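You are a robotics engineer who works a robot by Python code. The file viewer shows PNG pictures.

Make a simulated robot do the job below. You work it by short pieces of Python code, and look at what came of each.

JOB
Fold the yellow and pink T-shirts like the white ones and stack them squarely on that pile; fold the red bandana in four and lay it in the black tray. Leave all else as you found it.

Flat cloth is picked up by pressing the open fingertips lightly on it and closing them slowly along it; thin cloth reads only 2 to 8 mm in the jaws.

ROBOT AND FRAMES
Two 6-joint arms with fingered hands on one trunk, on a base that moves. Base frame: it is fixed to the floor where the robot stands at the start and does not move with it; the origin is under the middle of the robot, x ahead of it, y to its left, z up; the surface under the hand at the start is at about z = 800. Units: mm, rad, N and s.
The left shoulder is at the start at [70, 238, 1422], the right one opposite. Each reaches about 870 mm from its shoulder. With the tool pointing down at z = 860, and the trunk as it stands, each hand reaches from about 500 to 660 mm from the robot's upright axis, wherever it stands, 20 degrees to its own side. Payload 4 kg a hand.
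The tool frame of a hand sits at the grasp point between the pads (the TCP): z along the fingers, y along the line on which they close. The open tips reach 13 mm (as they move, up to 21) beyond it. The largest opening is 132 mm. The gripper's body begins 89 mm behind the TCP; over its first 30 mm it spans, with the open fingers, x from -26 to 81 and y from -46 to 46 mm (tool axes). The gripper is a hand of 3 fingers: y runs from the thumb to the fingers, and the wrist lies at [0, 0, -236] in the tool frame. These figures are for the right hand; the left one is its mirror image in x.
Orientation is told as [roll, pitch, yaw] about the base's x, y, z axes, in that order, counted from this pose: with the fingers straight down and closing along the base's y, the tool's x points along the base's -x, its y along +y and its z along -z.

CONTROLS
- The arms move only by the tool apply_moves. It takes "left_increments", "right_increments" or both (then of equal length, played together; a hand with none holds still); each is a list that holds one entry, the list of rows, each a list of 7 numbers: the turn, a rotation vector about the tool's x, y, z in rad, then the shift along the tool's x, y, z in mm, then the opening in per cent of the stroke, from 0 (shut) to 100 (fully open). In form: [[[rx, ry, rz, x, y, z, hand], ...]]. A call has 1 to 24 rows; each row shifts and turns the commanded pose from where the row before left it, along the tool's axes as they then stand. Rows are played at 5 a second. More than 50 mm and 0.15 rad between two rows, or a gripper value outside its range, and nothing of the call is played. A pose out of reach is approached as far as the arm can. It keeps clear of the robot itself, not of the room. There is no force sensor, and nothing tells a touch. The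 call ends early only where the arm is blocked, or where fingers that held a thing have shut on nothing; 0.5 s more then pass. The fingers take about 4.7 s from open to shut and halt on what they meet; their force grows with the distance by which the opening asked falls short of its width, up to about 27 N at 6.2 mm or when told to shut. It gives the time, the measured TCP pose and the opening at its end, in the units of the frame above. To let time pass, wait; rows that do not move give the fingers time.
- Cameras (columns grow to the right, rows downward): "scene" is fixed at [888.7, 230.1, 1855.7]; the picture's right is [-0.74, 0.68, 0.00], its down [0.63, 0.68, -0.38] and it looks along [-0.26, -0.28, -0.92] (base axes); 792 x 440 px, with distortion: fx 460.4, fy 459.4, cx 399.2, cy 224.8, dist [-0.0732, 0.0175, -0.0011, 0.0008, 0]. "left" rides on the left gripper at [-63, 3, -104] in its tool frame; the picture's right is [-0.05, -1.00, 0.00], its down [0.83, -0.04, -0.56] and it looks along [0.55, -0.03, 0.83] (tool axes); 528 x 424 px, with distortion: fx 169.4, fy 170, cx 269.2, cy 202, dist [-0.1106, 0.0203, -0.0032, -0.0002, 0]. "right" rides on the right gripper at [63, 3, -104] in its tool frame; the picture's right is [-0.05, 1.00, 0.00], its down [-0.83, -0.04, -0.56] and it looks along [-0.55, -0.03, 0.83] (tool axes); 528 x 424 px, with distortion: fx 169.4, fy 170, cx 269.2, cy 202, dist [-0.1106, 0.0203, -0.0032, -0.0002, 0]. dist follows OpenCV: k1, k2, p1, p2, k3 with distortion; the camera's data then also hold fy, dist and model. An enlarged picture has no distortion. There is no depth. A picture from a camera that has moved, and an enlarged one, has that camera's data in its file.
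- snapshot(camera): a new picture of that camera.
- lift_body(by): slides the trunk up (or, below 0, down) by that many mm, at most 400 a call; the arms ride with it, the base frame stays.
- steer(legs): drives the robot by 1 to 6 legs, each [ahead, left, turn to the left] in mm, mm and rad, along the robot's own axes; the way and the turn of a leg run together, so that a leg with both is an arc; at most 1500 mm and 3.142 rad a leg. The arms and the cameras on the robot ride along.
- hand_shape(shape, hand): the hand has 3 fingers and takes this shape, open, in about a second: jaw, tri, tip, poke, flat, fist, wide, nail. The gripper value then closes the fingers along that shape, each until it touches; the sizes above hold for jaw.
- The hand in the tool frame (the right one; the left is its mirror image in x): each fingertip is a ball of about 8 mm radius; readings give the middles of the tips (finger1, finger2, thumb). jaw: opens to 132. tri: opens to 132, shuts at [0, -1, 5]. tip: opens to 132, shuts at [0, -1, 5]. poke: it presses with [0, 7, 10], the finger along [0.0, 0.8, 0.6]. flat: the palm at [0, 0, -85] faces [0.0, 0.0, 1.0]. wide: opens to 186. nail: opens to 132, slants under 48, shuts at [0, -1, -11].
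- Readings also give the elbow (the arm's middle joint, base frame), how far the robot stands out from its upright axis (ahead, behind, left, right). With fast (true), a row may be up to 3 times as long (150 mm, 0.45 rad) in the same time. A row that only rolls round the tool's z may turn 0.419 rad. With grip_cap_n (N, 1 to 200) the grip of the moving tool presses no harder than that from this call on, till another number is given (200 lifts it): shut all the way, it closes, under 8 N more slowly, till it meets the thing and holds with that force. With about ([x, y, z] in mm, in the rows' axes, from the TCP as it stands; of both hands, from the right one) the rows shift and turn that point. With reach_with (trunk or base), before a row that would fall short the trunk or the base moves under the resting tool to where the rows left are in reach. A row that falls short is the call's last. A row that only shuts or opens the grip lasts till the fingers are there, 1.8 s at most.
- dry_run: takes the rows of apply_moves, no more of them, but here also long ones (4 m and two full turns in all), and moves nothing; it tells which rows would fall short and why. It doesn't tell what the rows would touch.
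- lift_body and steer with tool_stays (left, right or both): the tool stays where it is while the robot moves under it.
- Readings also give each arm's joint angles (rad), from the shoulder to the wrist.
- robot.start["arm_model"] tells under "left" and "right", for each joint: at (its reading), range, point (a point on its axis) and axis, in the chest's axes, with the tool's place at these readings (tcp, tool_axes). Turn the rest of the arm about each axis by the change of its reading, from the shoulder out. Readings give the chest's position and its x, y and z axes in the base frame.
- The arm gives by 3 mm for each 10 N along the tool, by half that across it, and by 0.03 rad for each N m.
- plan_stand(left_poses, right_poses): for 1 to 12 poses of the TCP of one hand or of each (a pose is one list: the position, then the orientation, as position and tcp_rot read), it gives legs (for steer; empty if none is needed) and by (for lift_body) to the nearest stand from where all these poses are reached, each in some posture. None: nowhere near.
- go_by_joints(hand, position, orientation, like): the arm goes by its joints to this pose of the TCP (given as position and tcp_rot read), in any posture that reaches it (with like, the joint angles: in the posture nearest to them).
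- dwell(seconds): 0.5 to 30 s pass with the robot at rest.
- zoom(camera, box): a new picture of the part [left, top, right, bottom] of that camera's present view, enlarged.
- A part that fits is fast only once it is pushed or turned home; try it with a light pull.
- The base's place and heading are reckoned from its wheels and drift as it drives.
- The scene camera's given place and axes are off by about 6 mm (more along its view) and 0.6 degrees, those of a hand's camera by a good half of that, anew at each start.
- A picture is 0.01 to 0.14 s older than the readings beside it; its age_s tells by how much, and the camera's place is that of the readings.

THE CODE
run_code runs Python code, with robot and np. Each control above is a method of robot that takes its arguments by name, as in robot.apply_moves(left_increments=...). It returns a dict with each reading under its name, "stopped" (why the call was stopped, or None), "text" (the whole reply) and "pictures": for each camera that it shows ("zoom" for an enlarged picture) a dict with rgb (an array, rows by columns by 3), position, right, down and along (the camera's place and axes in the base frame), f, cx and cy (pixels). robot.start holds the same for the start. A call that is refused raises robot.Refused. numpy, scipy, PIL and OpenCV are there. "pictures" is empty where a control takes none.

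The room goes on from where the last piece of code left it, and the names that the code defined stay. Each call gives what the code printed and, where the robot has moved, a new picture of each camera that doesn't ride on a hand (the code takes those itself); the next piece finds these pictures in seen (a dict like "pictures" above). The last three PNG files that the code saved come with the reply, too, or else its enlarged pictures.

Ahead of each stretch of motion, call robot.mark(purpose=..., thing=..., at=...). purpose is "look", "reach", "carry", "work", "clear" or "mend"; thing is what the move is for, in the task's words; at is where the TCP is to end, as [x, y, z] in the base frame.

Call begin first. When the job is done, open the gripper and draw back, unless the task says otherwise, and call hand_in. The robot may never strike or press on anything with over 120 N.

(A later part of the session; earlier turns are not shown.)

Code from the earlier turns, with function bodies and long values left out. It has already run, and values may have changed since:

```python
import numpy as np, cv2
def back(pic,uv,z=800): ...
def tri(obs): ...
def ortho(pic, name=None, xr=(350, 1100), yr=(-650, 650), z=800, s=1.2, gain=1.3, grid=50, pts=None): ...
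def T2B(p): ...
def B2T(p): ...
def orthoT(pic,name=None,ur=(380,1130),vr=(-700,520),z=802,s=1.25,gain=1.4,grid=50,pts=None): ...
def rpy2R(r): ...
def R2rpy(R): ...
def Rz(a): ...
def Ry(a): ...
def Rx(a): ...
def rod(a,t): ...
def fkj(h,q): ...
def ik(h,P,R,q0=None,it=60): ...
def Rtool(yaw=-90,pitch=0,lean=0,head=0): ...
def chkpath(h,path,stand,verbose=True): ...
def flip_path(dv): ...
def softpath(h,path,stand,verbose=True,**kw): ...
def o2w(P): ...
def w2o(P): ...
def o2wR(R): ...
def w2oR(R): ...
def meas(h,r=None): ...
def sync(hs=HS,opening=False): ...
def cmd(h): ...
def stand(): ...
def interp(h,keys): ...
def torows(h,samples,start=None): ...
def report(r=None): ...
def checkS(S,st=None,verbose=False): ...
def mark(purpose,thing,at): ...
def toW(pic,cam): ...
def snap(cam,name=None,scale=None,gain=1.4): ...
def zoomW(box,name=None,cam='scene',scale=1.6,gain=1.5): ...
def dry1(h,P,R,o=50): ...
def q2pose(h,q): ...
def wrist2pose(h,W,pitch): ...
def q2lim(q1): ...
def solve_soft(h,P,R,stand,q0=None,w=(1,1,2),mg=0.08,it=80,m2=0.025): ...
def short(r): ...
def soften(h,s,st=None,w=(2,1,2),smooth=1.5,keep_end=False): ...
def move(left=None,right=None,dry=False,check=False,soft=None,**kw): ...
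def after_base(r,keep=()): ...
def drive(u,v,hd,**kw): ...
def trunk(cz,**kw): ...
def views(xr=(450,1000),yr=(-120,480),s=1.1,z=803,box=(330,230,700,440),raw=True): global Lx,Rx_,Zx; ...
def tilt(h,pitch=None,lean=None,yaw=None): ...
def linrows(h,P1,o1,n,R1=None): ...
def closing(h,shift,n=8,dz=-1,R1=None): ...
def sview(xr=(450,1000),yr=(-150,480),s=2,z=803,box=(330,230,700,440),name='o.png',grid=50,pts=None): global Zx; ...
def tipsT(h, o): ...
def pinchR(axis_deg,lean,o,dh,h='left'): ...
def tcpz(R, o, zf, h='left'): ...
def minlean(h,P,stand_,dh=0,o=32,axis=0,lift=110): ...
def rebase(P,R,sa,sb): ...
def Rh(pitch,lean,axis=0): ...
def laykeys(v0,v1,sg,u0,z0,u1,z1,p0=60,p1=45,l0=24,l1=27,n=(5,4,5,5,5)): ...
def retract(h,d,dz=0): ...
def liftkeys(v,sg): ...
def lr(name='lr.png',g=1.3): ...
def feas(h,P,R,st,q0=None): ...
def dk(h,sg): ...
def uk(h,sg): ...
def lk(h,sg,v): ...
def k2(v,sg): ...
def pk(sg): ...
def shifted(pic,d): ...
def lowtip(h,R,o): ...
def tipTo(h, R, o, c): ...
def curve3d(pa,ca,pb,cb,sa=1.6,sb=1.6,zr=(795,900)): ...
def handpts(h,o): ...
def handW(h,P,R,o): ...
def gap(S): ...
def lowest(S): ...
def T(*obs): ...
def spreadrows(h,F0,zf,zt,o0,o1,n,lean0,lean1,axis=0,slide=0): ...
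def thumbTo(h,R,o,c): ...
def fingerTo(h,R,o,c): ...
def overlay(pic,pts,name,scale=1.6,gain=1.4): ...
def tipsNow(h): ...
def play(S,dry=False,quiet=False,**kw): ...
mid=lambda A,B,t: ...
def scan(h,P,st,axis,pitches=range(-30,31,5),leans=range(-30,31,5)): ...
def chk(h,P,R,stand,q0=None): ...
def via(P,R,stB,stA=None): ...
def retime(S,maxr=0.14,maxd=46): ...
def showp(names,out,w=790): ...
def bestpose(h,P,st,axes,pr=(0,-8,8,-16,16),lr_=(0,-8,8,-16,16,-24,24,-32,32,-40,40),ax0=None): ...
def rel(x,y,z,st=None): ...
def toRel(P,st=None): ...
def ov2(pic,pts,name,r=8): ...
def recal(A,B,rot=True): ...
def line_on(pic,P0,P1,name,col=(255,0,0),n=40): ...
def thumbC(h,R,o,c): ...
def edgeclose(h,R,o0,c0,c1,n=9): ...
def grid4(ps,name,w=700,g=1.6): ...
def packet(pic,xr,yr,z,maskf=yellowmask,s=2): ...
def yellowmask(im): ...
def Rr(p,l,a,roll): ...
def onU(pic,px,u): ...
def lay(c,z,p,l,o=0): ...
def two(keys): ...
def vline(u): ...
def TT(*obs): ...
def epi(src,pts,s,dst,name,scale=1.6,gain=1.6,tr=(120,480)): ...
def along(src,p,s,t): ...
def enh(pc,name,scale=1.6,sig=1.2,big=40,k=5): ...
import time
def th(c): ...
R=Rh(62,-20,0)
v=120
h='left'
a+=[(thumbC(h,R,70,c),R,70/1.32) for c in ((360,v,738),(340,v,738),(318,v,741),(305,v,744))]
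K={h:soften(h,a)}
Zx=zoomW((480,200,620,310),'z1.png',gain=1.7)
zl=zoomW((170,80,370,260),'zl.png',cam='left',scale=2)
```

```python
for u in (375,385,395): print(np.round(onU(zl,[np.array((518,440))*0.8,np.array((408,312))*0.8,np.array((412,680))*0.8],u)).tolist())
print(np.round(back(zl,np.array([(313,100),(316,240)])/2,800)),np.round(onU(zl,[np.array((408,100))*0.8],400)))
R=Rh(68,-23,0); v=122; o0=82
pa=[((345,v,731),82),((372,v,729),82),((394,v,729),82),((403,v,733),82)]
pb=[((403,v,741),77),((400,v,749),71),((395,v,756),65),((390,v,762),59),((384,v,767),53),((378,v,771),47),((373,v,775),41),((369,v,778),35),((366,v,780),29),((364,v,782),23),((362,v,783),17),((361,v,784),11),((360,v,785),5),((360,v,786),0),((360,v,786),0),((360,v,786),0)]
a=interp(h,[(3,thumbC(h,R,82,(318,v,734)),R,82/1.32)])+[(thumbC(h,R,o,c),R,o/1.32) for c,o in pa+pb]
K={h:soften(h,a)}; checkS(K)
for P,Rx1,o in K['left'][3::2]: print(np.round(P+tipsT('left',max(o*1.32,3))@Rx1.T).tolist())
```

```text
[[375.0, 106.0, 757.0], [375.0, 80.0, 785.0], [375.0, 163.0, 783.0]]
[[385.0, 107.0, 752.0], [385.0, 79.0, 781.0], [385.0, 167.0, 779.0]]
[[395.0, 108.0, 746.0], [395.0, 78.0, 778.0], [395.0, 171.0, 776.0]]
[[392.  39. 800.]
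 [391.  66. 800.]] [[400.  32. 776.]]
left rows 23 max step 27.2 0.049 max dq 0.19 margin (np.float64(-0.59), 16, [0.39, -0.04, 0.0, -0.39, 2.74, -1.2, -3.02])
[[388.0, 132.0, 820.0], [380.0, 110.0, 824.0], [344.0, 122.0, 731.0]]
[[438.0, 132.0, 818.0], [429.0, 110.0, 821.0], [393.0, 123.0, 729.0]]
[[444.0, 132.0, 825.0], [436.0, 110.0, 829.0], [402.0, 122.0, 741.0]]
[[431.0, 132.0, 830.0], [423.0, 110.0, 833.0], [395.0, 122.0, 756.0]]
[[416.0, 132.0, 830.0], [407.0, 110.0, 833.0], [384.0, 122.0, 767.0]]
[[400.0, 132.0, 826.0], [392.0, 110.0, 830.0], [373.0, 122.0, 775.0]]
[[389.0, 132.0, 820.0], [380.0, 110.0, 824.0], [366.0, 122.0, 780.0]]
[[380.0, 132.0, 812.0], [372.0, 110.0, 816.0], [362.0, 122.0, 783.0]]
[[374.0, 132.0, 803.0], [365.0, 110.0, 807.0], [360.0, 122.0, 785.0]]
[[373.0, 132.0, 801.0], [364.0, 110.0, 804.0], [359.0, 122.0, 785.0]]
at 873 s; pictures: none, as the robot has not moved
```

```python
mark('mend','pink T-shirt',(361,113,795))
trunk(1390,tool_stays='both')
R=Rh(68,-23,0); v=113
pa=[((345,v,731),82),((372,v,729),82),((394,v,729),82),((403,v,733),82)]
pb=[((403,v,741),77),((400,v,749),71),((395,v,756),65),((390,v,762),59),((384,v,767),53),((378,v,771),47),((373,v,775),41),((369,v,778),35)]
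pc_=[((366,v,780),29),((364,v,782),23),((362,v,783),17),((361,v,784),11),((360,v,785),5),((360,v,786),0),((360,v,786),0),((360,v,786),0)]
a=interp(h,[(3,thumbC(h,R,82,(318,v,734)),R,82/1.32)])+[(thumbC(h,R,o,c),R,o/1.32) for c,o in pa+pb]
K={h:soften(h,a)}
if checkS(K):
    play(K)
    Zx=zoomW((480,200,620,310),'z1.png',gain=1.7)
    zl=zoomW((170,100,370,280),'zl.png',cam='left',scale=2)
```

```text
l [321.4 121.7 785.4] err [0. 0. 0.] rot [0. 0. 0.] open 69.4 tips [[-12.0, 42.7, 6.4], [12.3, 42.7, 4.8], [-0.5, -44.1, 4.2]]
r [574.9 -49.8 964.8] err [0. 0. 0.] rot [0. 0. 0.] open 4.1 tips [[11.5, 7.1, 2.9], [-12.2, 7.0, 3.3], [0.6, -3.6, -0.1]]
stand [ -24.8    3.6    0.1 1391. ] t 875.8 stopped None
left rows 15 max step 27.2 0.051 max dq 0.13 margin (np.float64(0.06), 0, [-0.56, -0.1, 0.0, 1.44, 2.01, -0.42, -2.15])
l [376.2 114.5 803.4] err [ 0.4  0.1 -0.1] rot [-0.  0.  0.] open 32.1 tips [[-12.1, 21.3, 4.1], [11.9, 21.0, 4.4], [0.5, -18.9, 2.3]]
r [574.9 -49.7 964.4] err [ 0.   0.1 -0.4] rot [0. 0. 0.] open 4.1 tips [[11.5, 7.1, 2.9], [-12.2, 7.0, 3.3], [0.1, -3.3, -0.1]]
stand [ -24.8    3.6    0.1 1390.9] t 879.5 stopped None
at 880 s; pictures: scene, z1.png, zl.png
```

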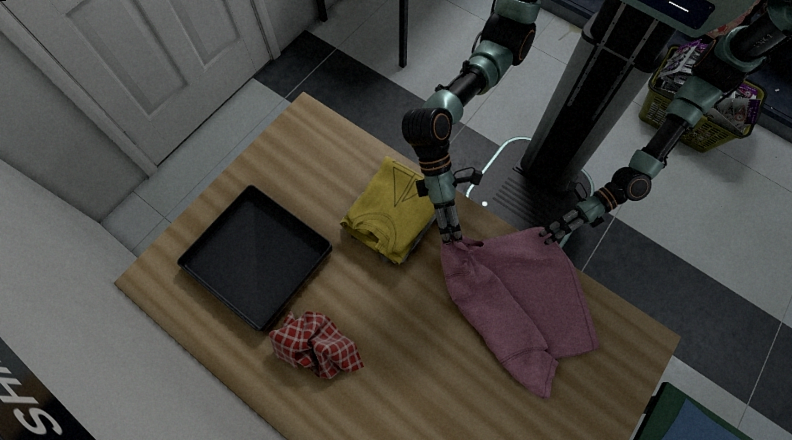

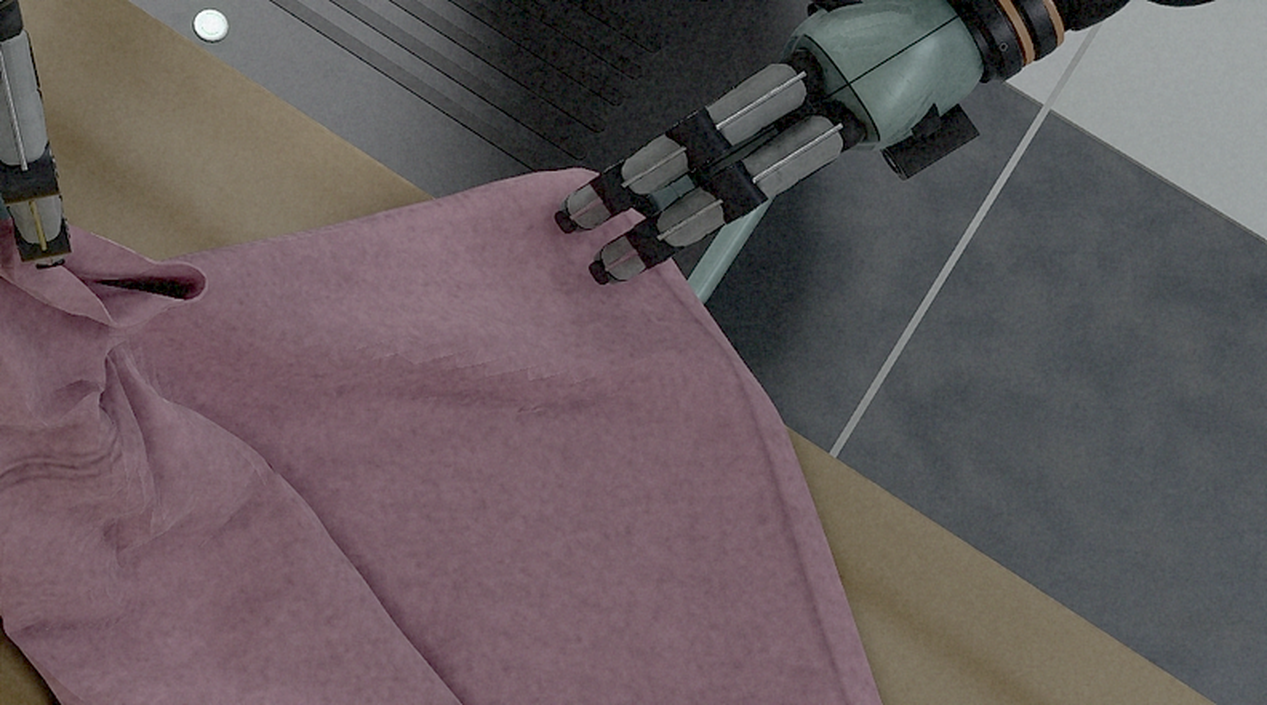

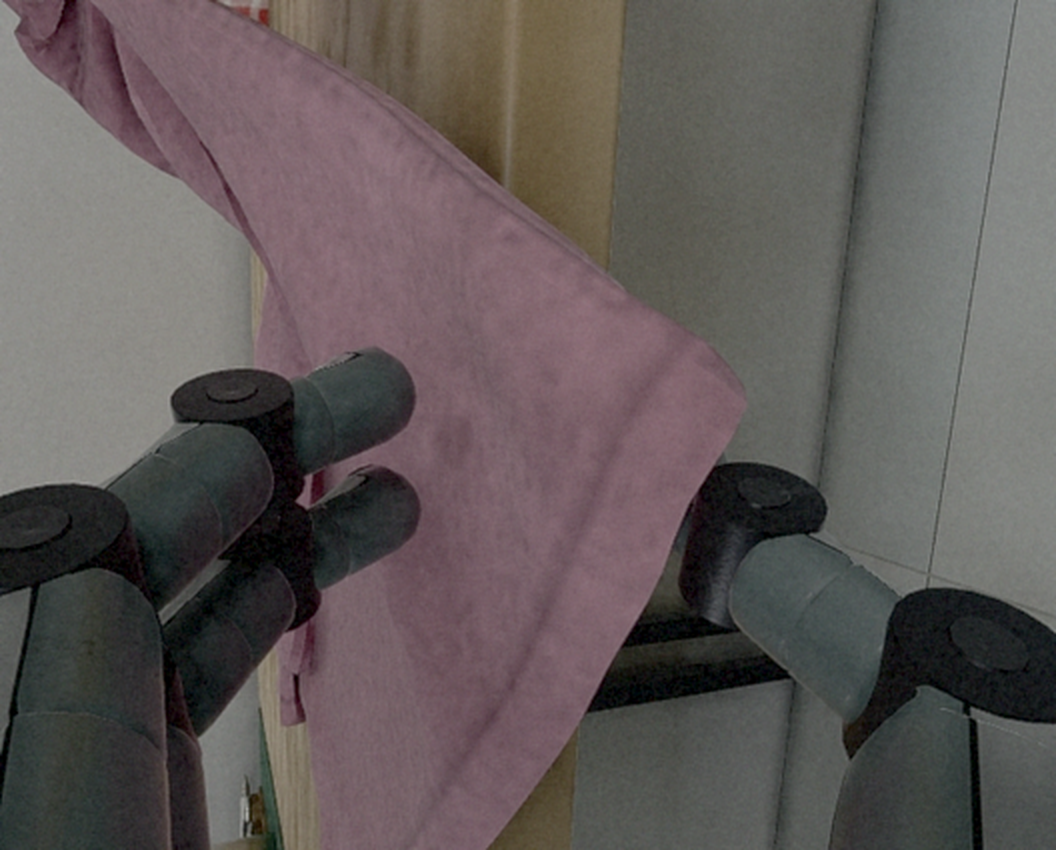

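```python
pc_=[((369,v-1,780),28),((369,v-2,782),22),((369,v-3,783),16),((369,v-3,784),10),((369,v-3,785),5),((369,v-3,786),0),((369,v-3,786),0),((369,v-3,786),0)]
K={h:soften(h,[(thumbC(h,R,o,c),R,o/1.32) for c,o in pc_])}; checkS(K); play(K)
zl=zoomW((170,100,370,280),'zl.png',cam='left',scale=2)
print(np.linalg.norm(meas('left')[0]-meas('right')[0]))
```

```text
left rows 8 max step 2.3 0.0 max dq 0.02 margin (np.float64(0.07), 7, [-0.45, -0.09, 0.0, 1.37, 2.04, -0.46, -2.19])
l [370.3 111.8 795.2] err [ 1.1  0.4 -0.1] rot [-0.01  0.    0.  ] open 7.0 tips [[-12.1, 5.6, 3.0], [12.2, 6.6, 3.1], [0.6, -3.9, 0.0]]
r [574.9 -49.6 964.4] err [ 0.   0.2 -0.4] rot [0. 0. 0.] open 4.1 tips [[11.5, 7.1, 2.9], [-12.2, 7.0, 3.3], [0.1, -3.3, -0.1]]
stand [ -24.8    3.6    0.1 1390.9] t 884.1 stopped None
310.71062099645064
at 884 s; pictures: scene, zl.png
```

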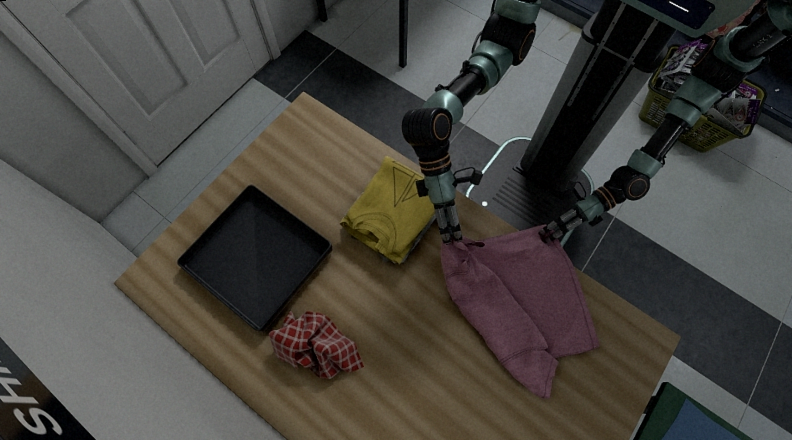

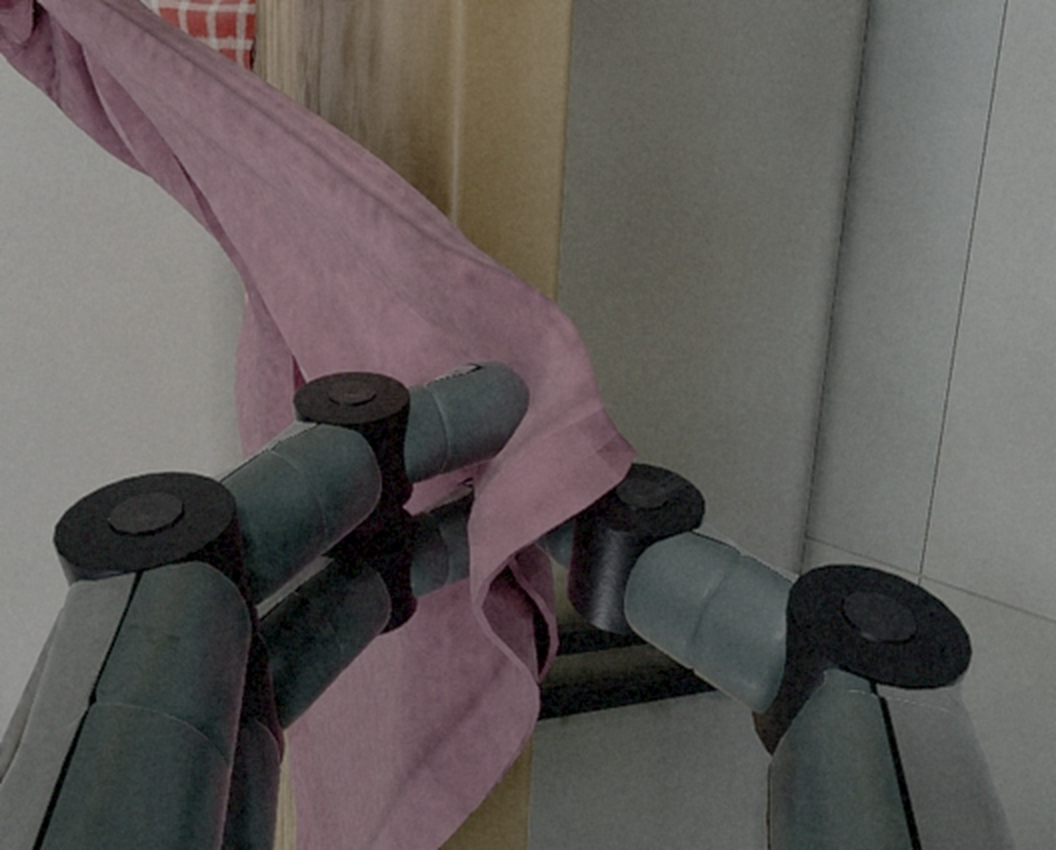

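```python
mark('carry','pink T-shirt',(720,375,1290))
trunk(1482)
S=move(left=[(5,(450,200,985),Rh(58,-30,0),0),(6,(545,250,1140),Rh(52,-35,0),0),(4,(590,235,1250),Rh(52,-35,0),0),(4,(600,168,1290),Rh(54,-35,0),0)],
       right=[(5,(580,-55,1110),Rz(np.radians(28))@Rh(42,18,0),0),(6,(592,-58,1240),Rz(np.radians(14))@Rh(48,22,0),0),(4,(598,-82,1338),Rz(np.radians(6))@Rh(52,24,0),0),(4,(600,-152,1378),Rh(55,24,0),0)],soft=True,check=True)
print([round(np.linalg.norm(a[0]-b[0])) for a,b in zip(S['left'],S['right'])])
play(S)
drive(100,211,0); time.sleep(1.5)
Lx=snap('left');Rx_=snap('right');lr(); Zx=zoomW((400,100,792,440),'z1.png')
```

```text
l [370.6 112.  885.6] err [0. 0. 0.] rot [0. 0. 0.] open 7.0 tips [[-12.1, 5.6, 3.0], [12.2, 6.6, 3.1], [0.6, -3.9, 0.0]]
r [ 574.7  -49.6 1054.5] err [0. 0. 0.] rot [0. 0. 0.] open 4.1 tips [[11.5, 7.1, 2.9], [-12.2, 7.0, 3.3], [0.1, -3.3, -0.1]]
stand [ -24.8    3.6    0.1 1481.1] t 886.1 stopped None
left rows 19 max step 36.7 0.052 max dq 0.34 margin (np.float64(0.1), 0, [-0.45, -0.06, 0.0, 1.44, 1.88, -0.44, -1.97])
right rows 19 max step 28.4 0.044 max dq 0.08 margin (np.float64(0.02), 11, [0.45, -0.16, 0.0, 1.89, 0.45, -1.59, -0.21])
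[308, 307, 308, 310, 312, 314, 318, 322, 325, 327, 327, 326, 326, 327, 329, 331, 332, 332, 332]
l [ 597.7  166.  1291.6] err [-2.3 -2.   1.6] rot [-0. -0. -0.] open 6.5 tips [[-11.5, 6.2, 1.7], [12.2, 6.6, 3.1], [0.6, -3.9, 0.0]]
r [ 599.1 -153.7 1378.3] err [-0.9 -1.7  0.3] rot [ 0.  0. -0.] open 3.8 tips [[11.5, 7.1, 2.9], [-11.7, 5.9, 3.7], [-0.4, -4.2, 0.0]]
stand [ -24.8    3.6    0.1 1481.1] t 891.5 stopped None
l [ 721.9  379.6 1290.8] err [0. 0. 0.] rot [0. 0. 0.] open 6.5 tips [[-11.5, 6.2, 1.7], [12.2, 6.6, 3.1], [0.6, -3.9, 0.0]]
r [ 725.3   60.  1378. ] err [0. 0. 0.] rot [0. 0. 0.] open 3.8 tips [[11.5, 7.1, 2.9], [-11.7, 5.9, 3.7], [-0.4, -4.2, 0.0]]
stand [  97.3  211.9    0.7 1481.1] t 894.0 stopped None
at 897 s; pictures: scene, lr.png, z1.png
```

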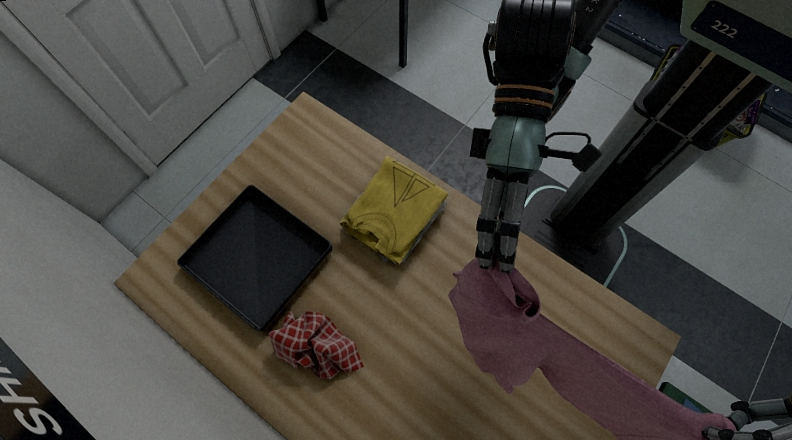

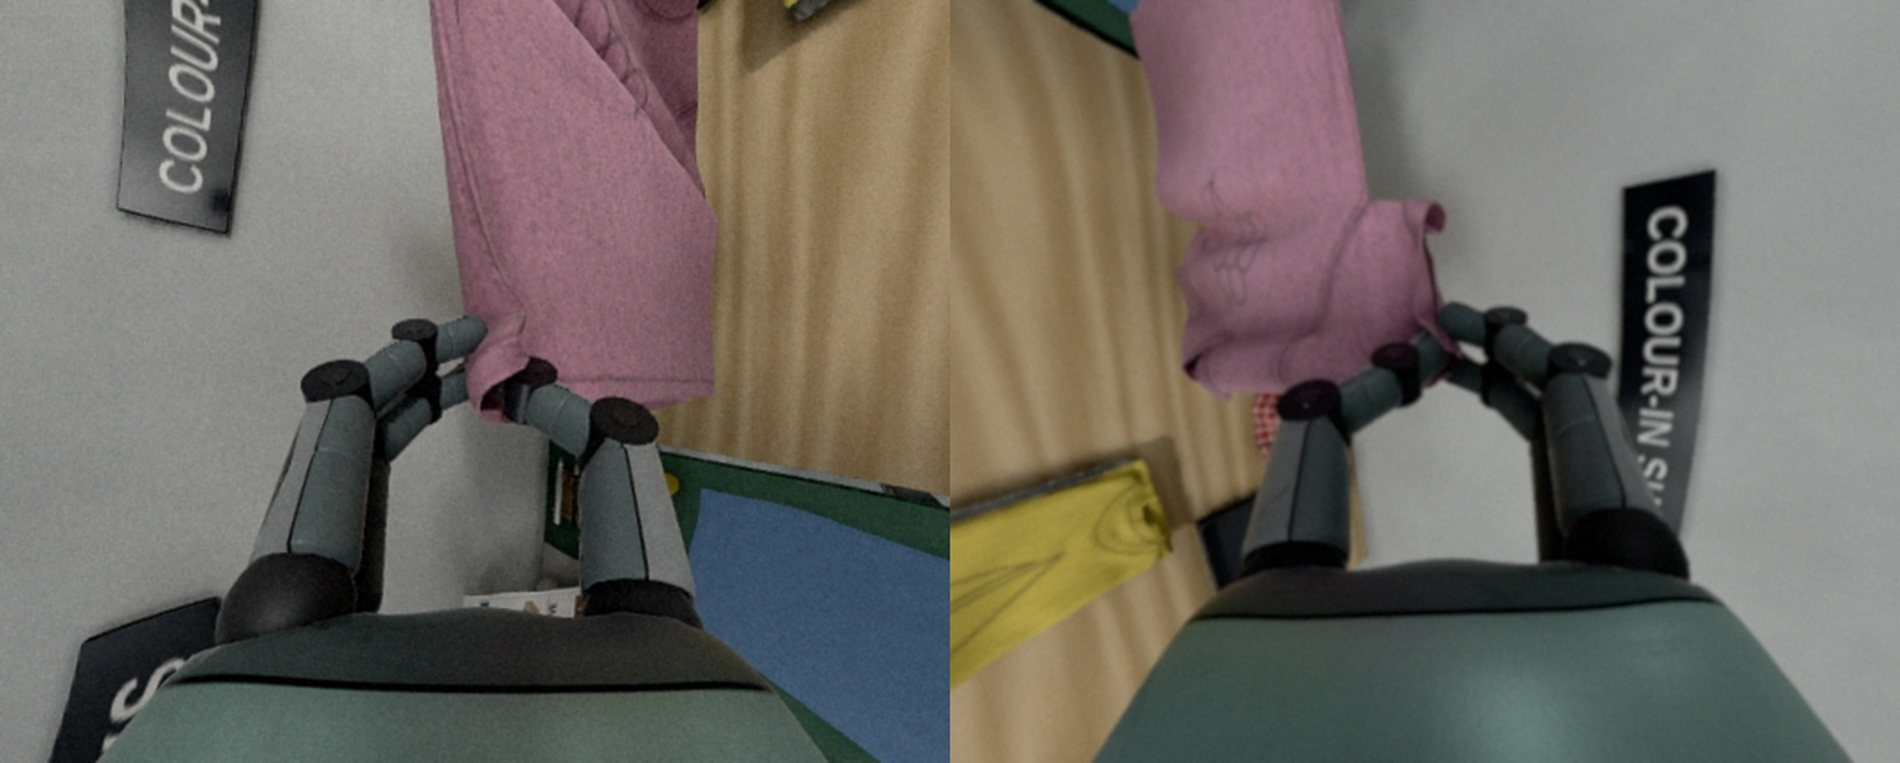

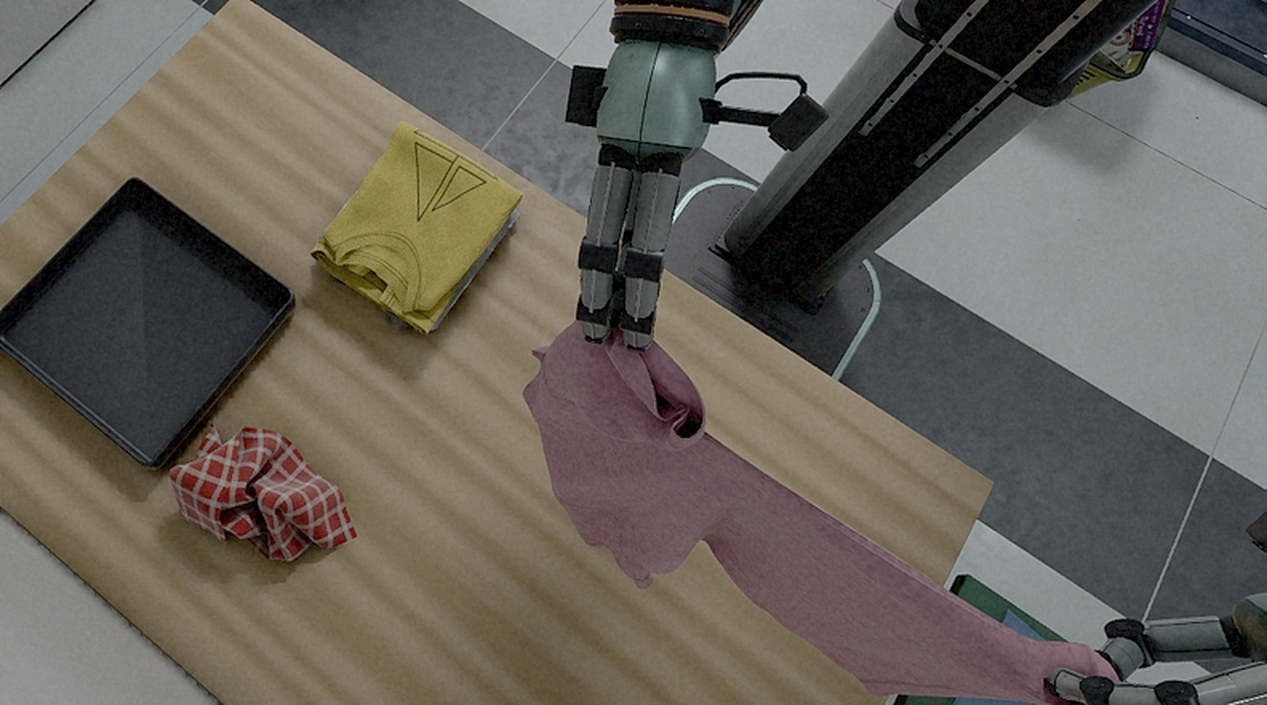

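```python
z2=zoomW((440,240,700,440),'z2.png',gain=1.8)
z4=zoomW((70,0,330,250),'z4.png',cam='right',scale=2,gain=1.5)
z3=zoomW((230,0,430,250),'z3.png',cam='left',scale=2,gain=1.5)
print('armpit'); TT((Zx,(707,433),1.6),(Rx_,(415,200),1.8))
print('far hem corner'); TT((Zx,(872,695),1.6),(Lx,(713,397),1.8))
print('low fold'); TT((Zx,(706,541),1.6),(Rx_,(232,220),1.8))
```

```text
armpit
[ 734.  130. 1335.] [[-0.5, -0.2], [-0.0, -0.6]]
far hem corner
[721. 406. 979.] [[-0.8, -1.7], [-0.8, 0.9]]
low fold
[ 722.  197. 1064.] [[-9.6, -4.0], [-1.9, -7.6]]
at 899 s; pictures: z2.png, z4.png, z3.png
```

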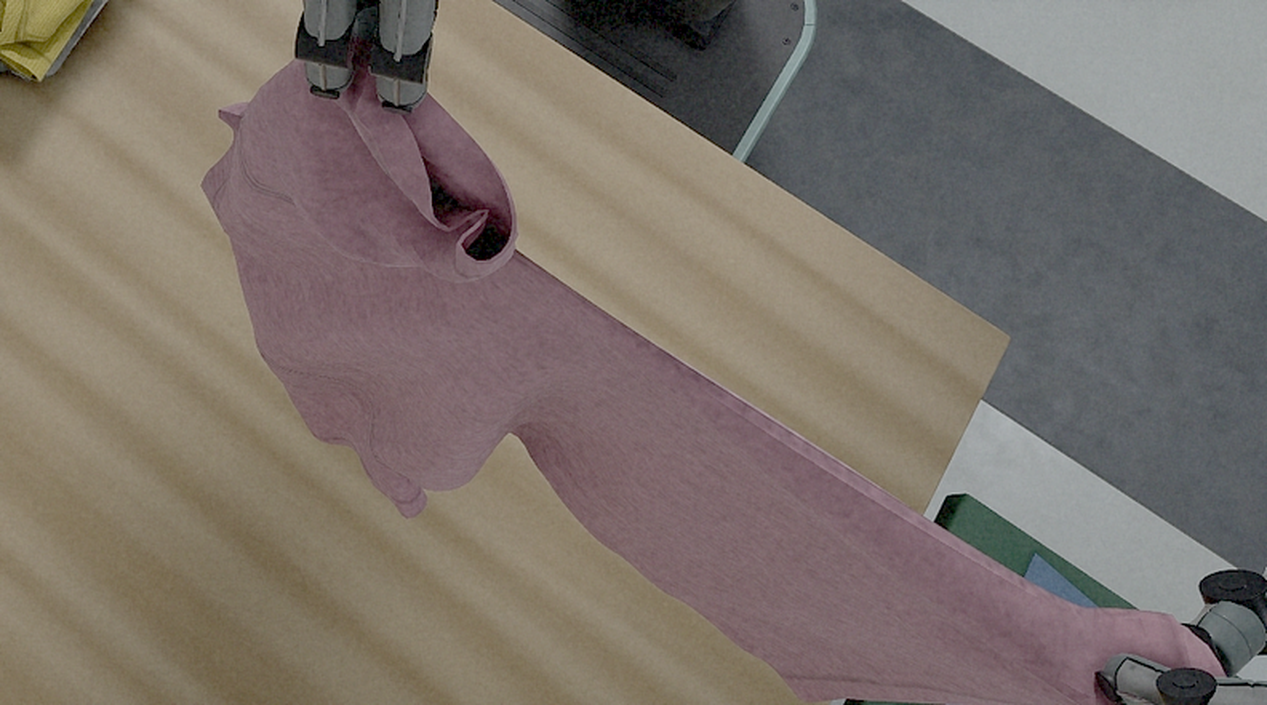

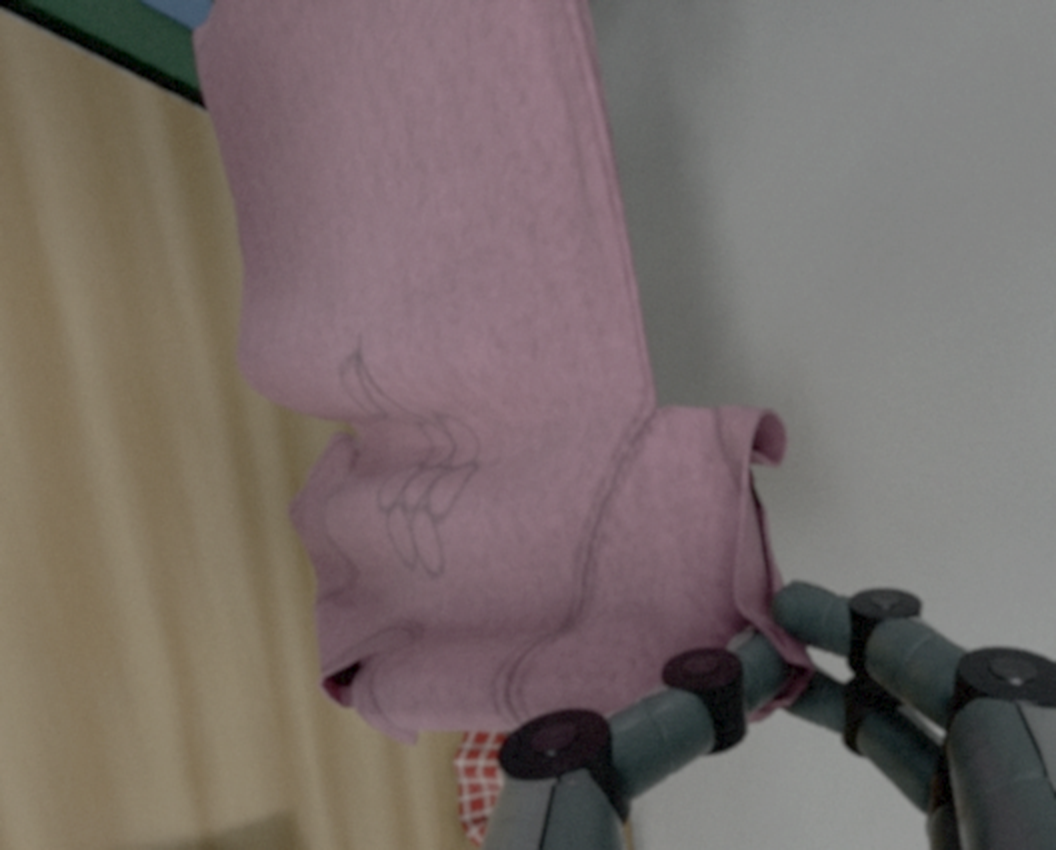

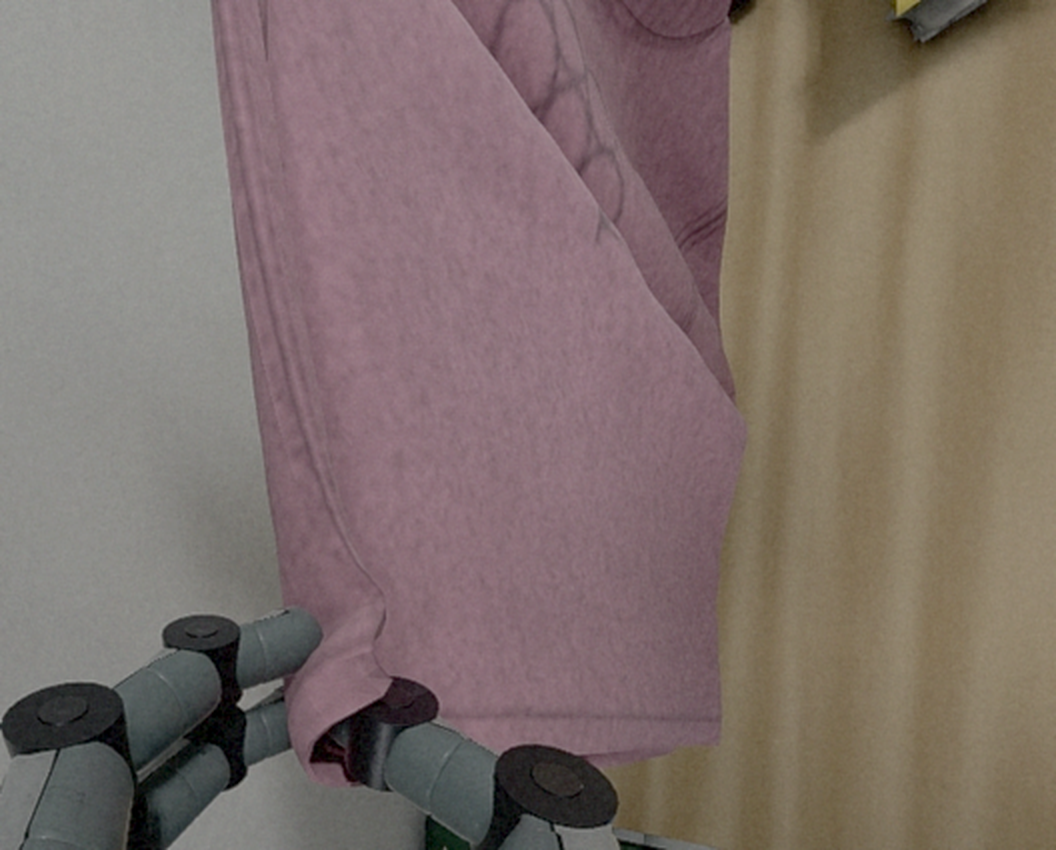

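```python
vl,vr=366,63
mark('work','pink T-shirt',(450,vr,845))
KL=[(6,(868,vl,1215),Rh(54,-33,0),0),(3,(872,vl,1135),Rh(52,-33,0),0),(5,(755,vl,1035),Rh(48,-33,0),0),(5,(635,vl,935),Rh(45,-32,0),0),(5,(515,vl,842),Rh(42,-30,0),0)]
KR=[(6,(868,vr,1302),Rh(56,22,0),0),(3,(872,vr,1222),Rh(54,22,0),0),(5,(745,vr,1118),Rh(50,22,0),0),(5,(605,vr,1002),Rh(46,22,0),0),(5,(462,vr,888),Rh(42,22,0),0)]
S=move(left=KL,right=KR,soft=True,check=True)
print([round(np.linalg.norm(a[0]-b[0])) for a,b in zip(S['left'],S['right'])])
play(S)
views(xr=(400,1000),yr=(-120,480),s=1.05,z=803,box=(340,210,700,440)); lr()
```

```text
left rows 24 max step 37.2 0.015 max dq 0.17 margin (np.float64(0.24), 23, [-0.26, 0.08, 0.0, 1.35, 1.11, -0.65, -0.95])
right rows 24 max step 44.8 0.017 max dq 0.14 margin (np.float64(0.17), 23, [-0.54, 0.01, 0.0, 1.74, 0.72, -0.59, -0.61])
[329, 326, 322, 319, 316, 315, 315, 315, 315, 315, 315, 315, 315, 314, 314, 313, 313, 312, 312, 311, 311, 311, 311, 311]
l [514.  364.9 842.5] err [-1.  -1.1  0.5] rot [0. 0. 0.] open 6.5 tips [[-11.5, 6.2, 1.7], [11.6, 5.0, 2.2], [0.6, -3.9, 0.0]]
r [462.   63.3 888.5] err [0.  0.3 0.5] rot [ 0.  0. -0.] open 3.8 tips [[11.5, 7.1, 2.9], [-11.7, 5.9, 3.7], [0.0, -2.7, -0.4]]
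stand [  97.1  211.7    0.6 1481.1] t 904.6 stopped None
at 905 s; pictures: scene, z1.png, o.png, lr.png
```

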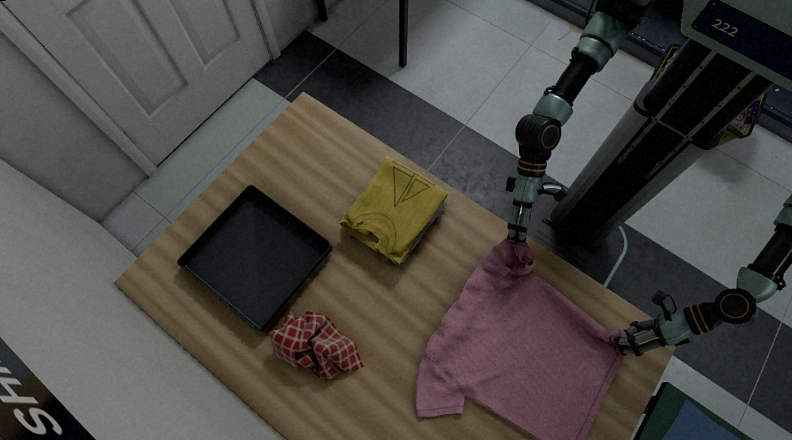

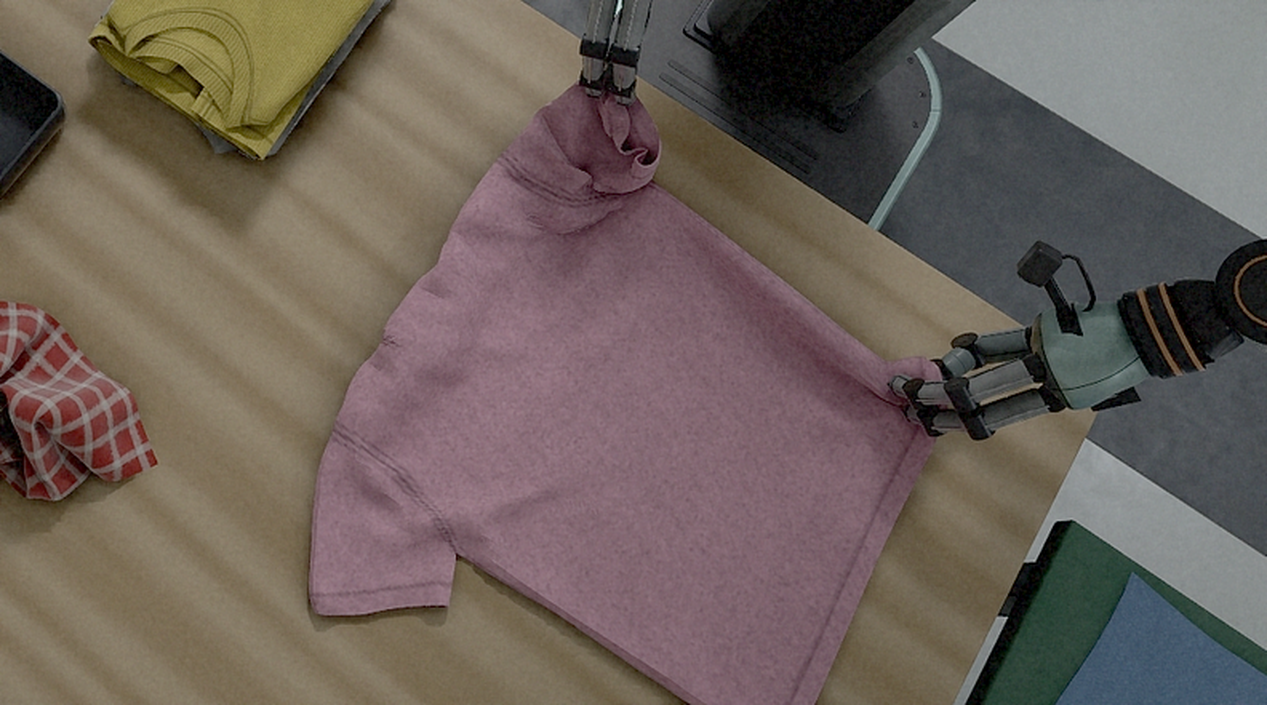

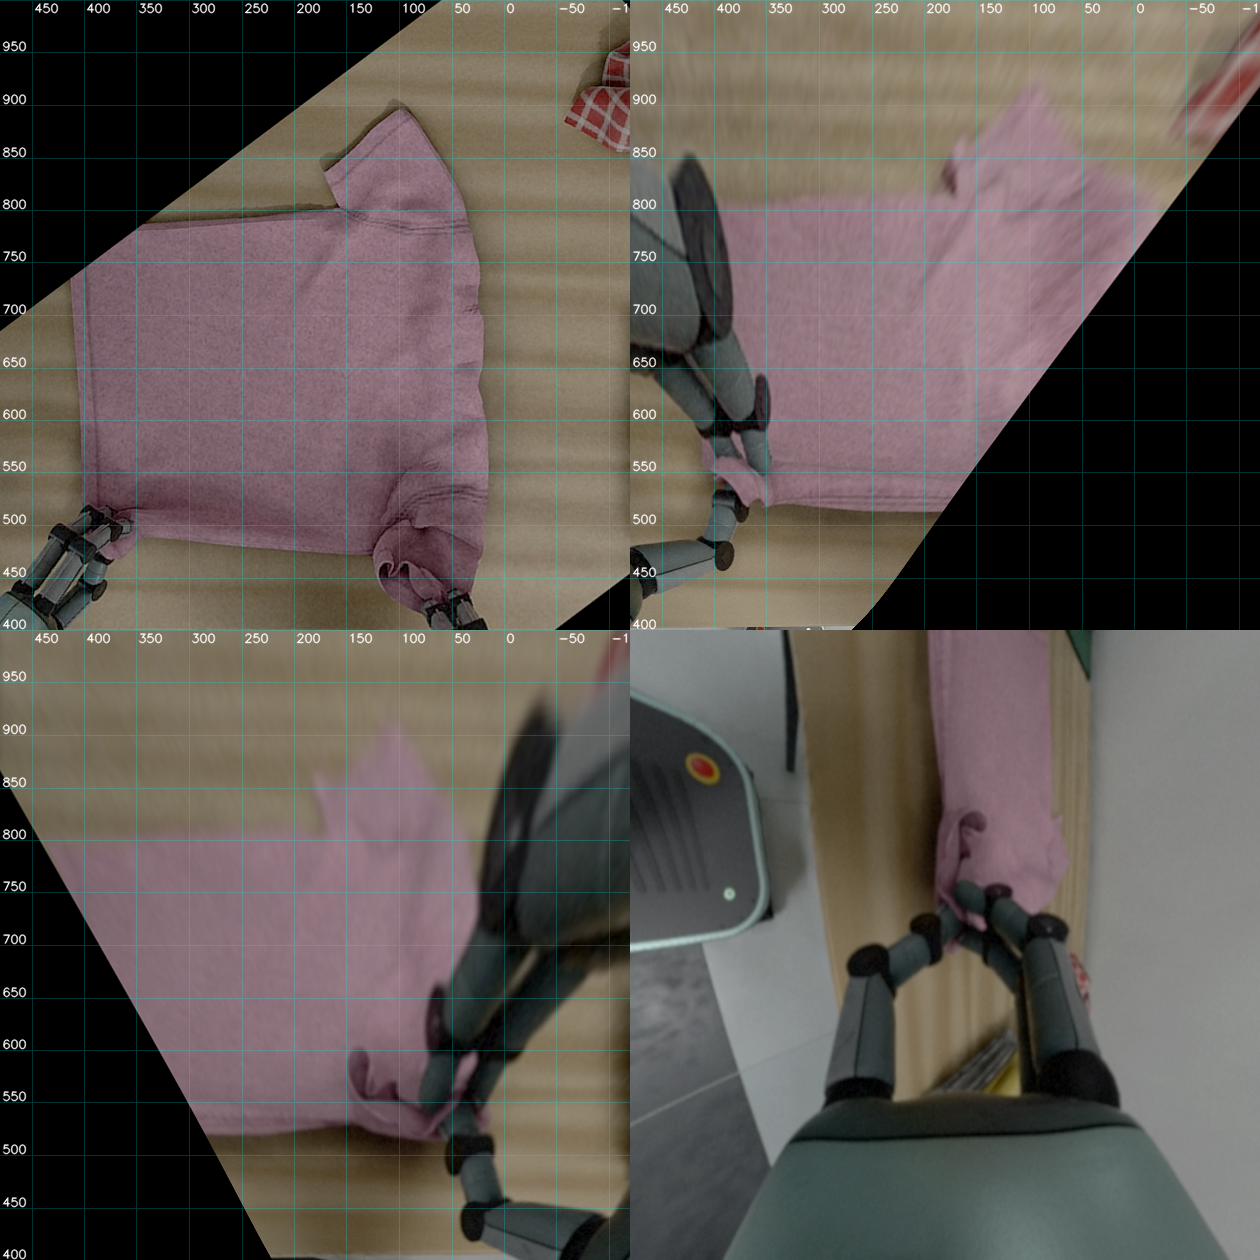

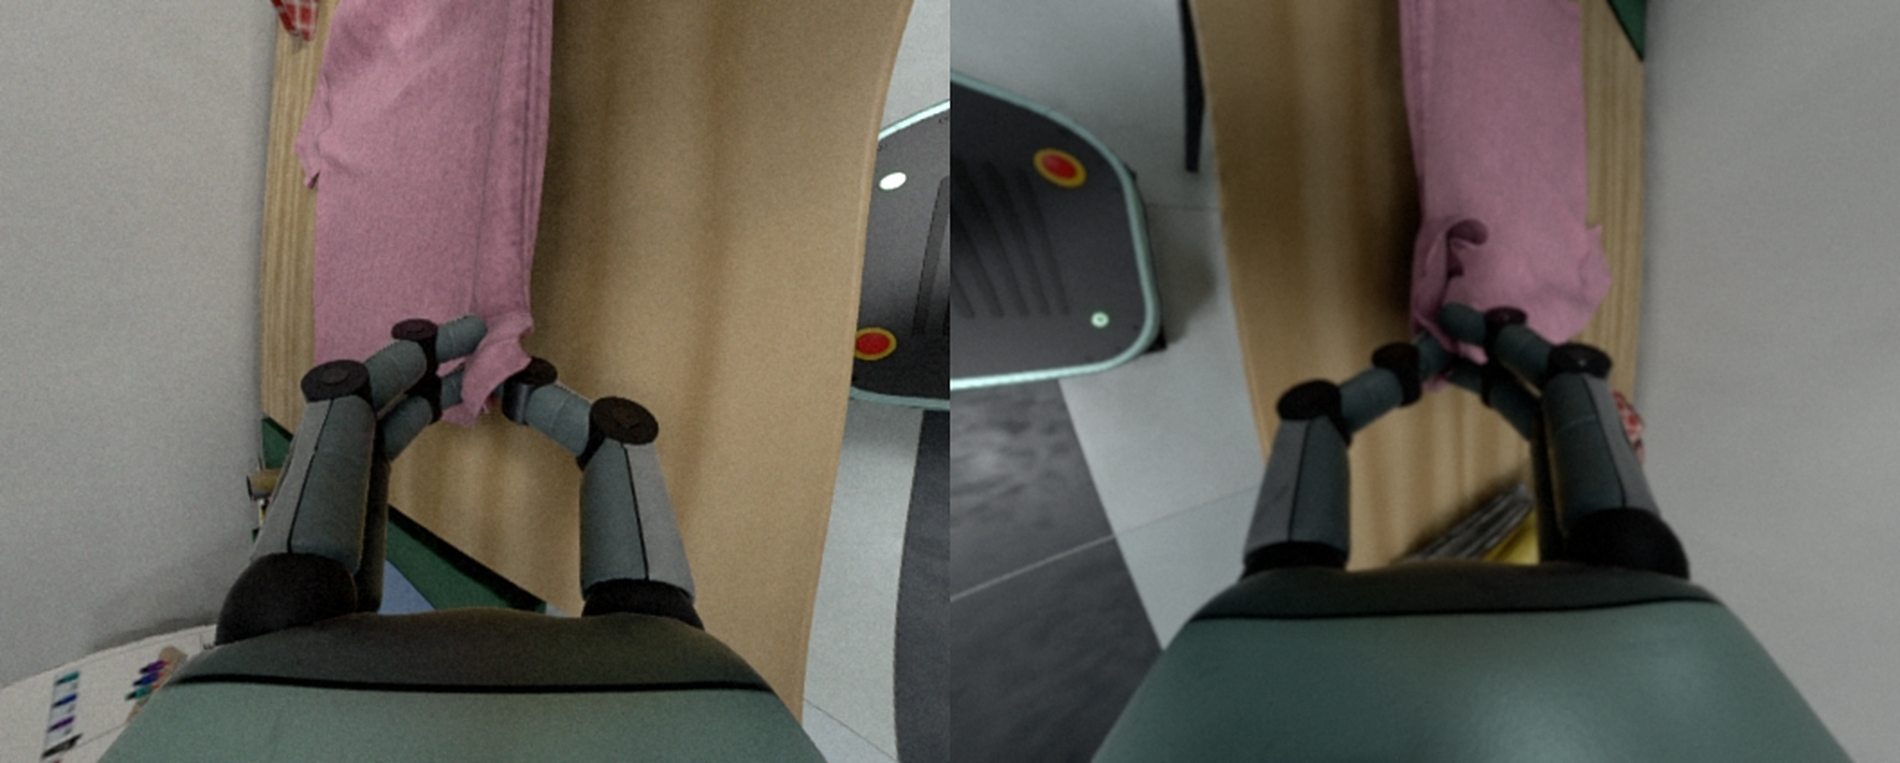

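```python
z2=zoomW((405,250,535,400),'z2.png',gain=1.7)
ortho(z2,'o.png',xr=(480,860),yr=(-40,200),z=808,s=3,gain=1.6,grid=20)
z4=zoomW((260,110,400,240),'z4.png',cam='right',scale=2,gain=1.5)
```

```text
at 905 s; pictures: z2.png, o.png, z4.png
```

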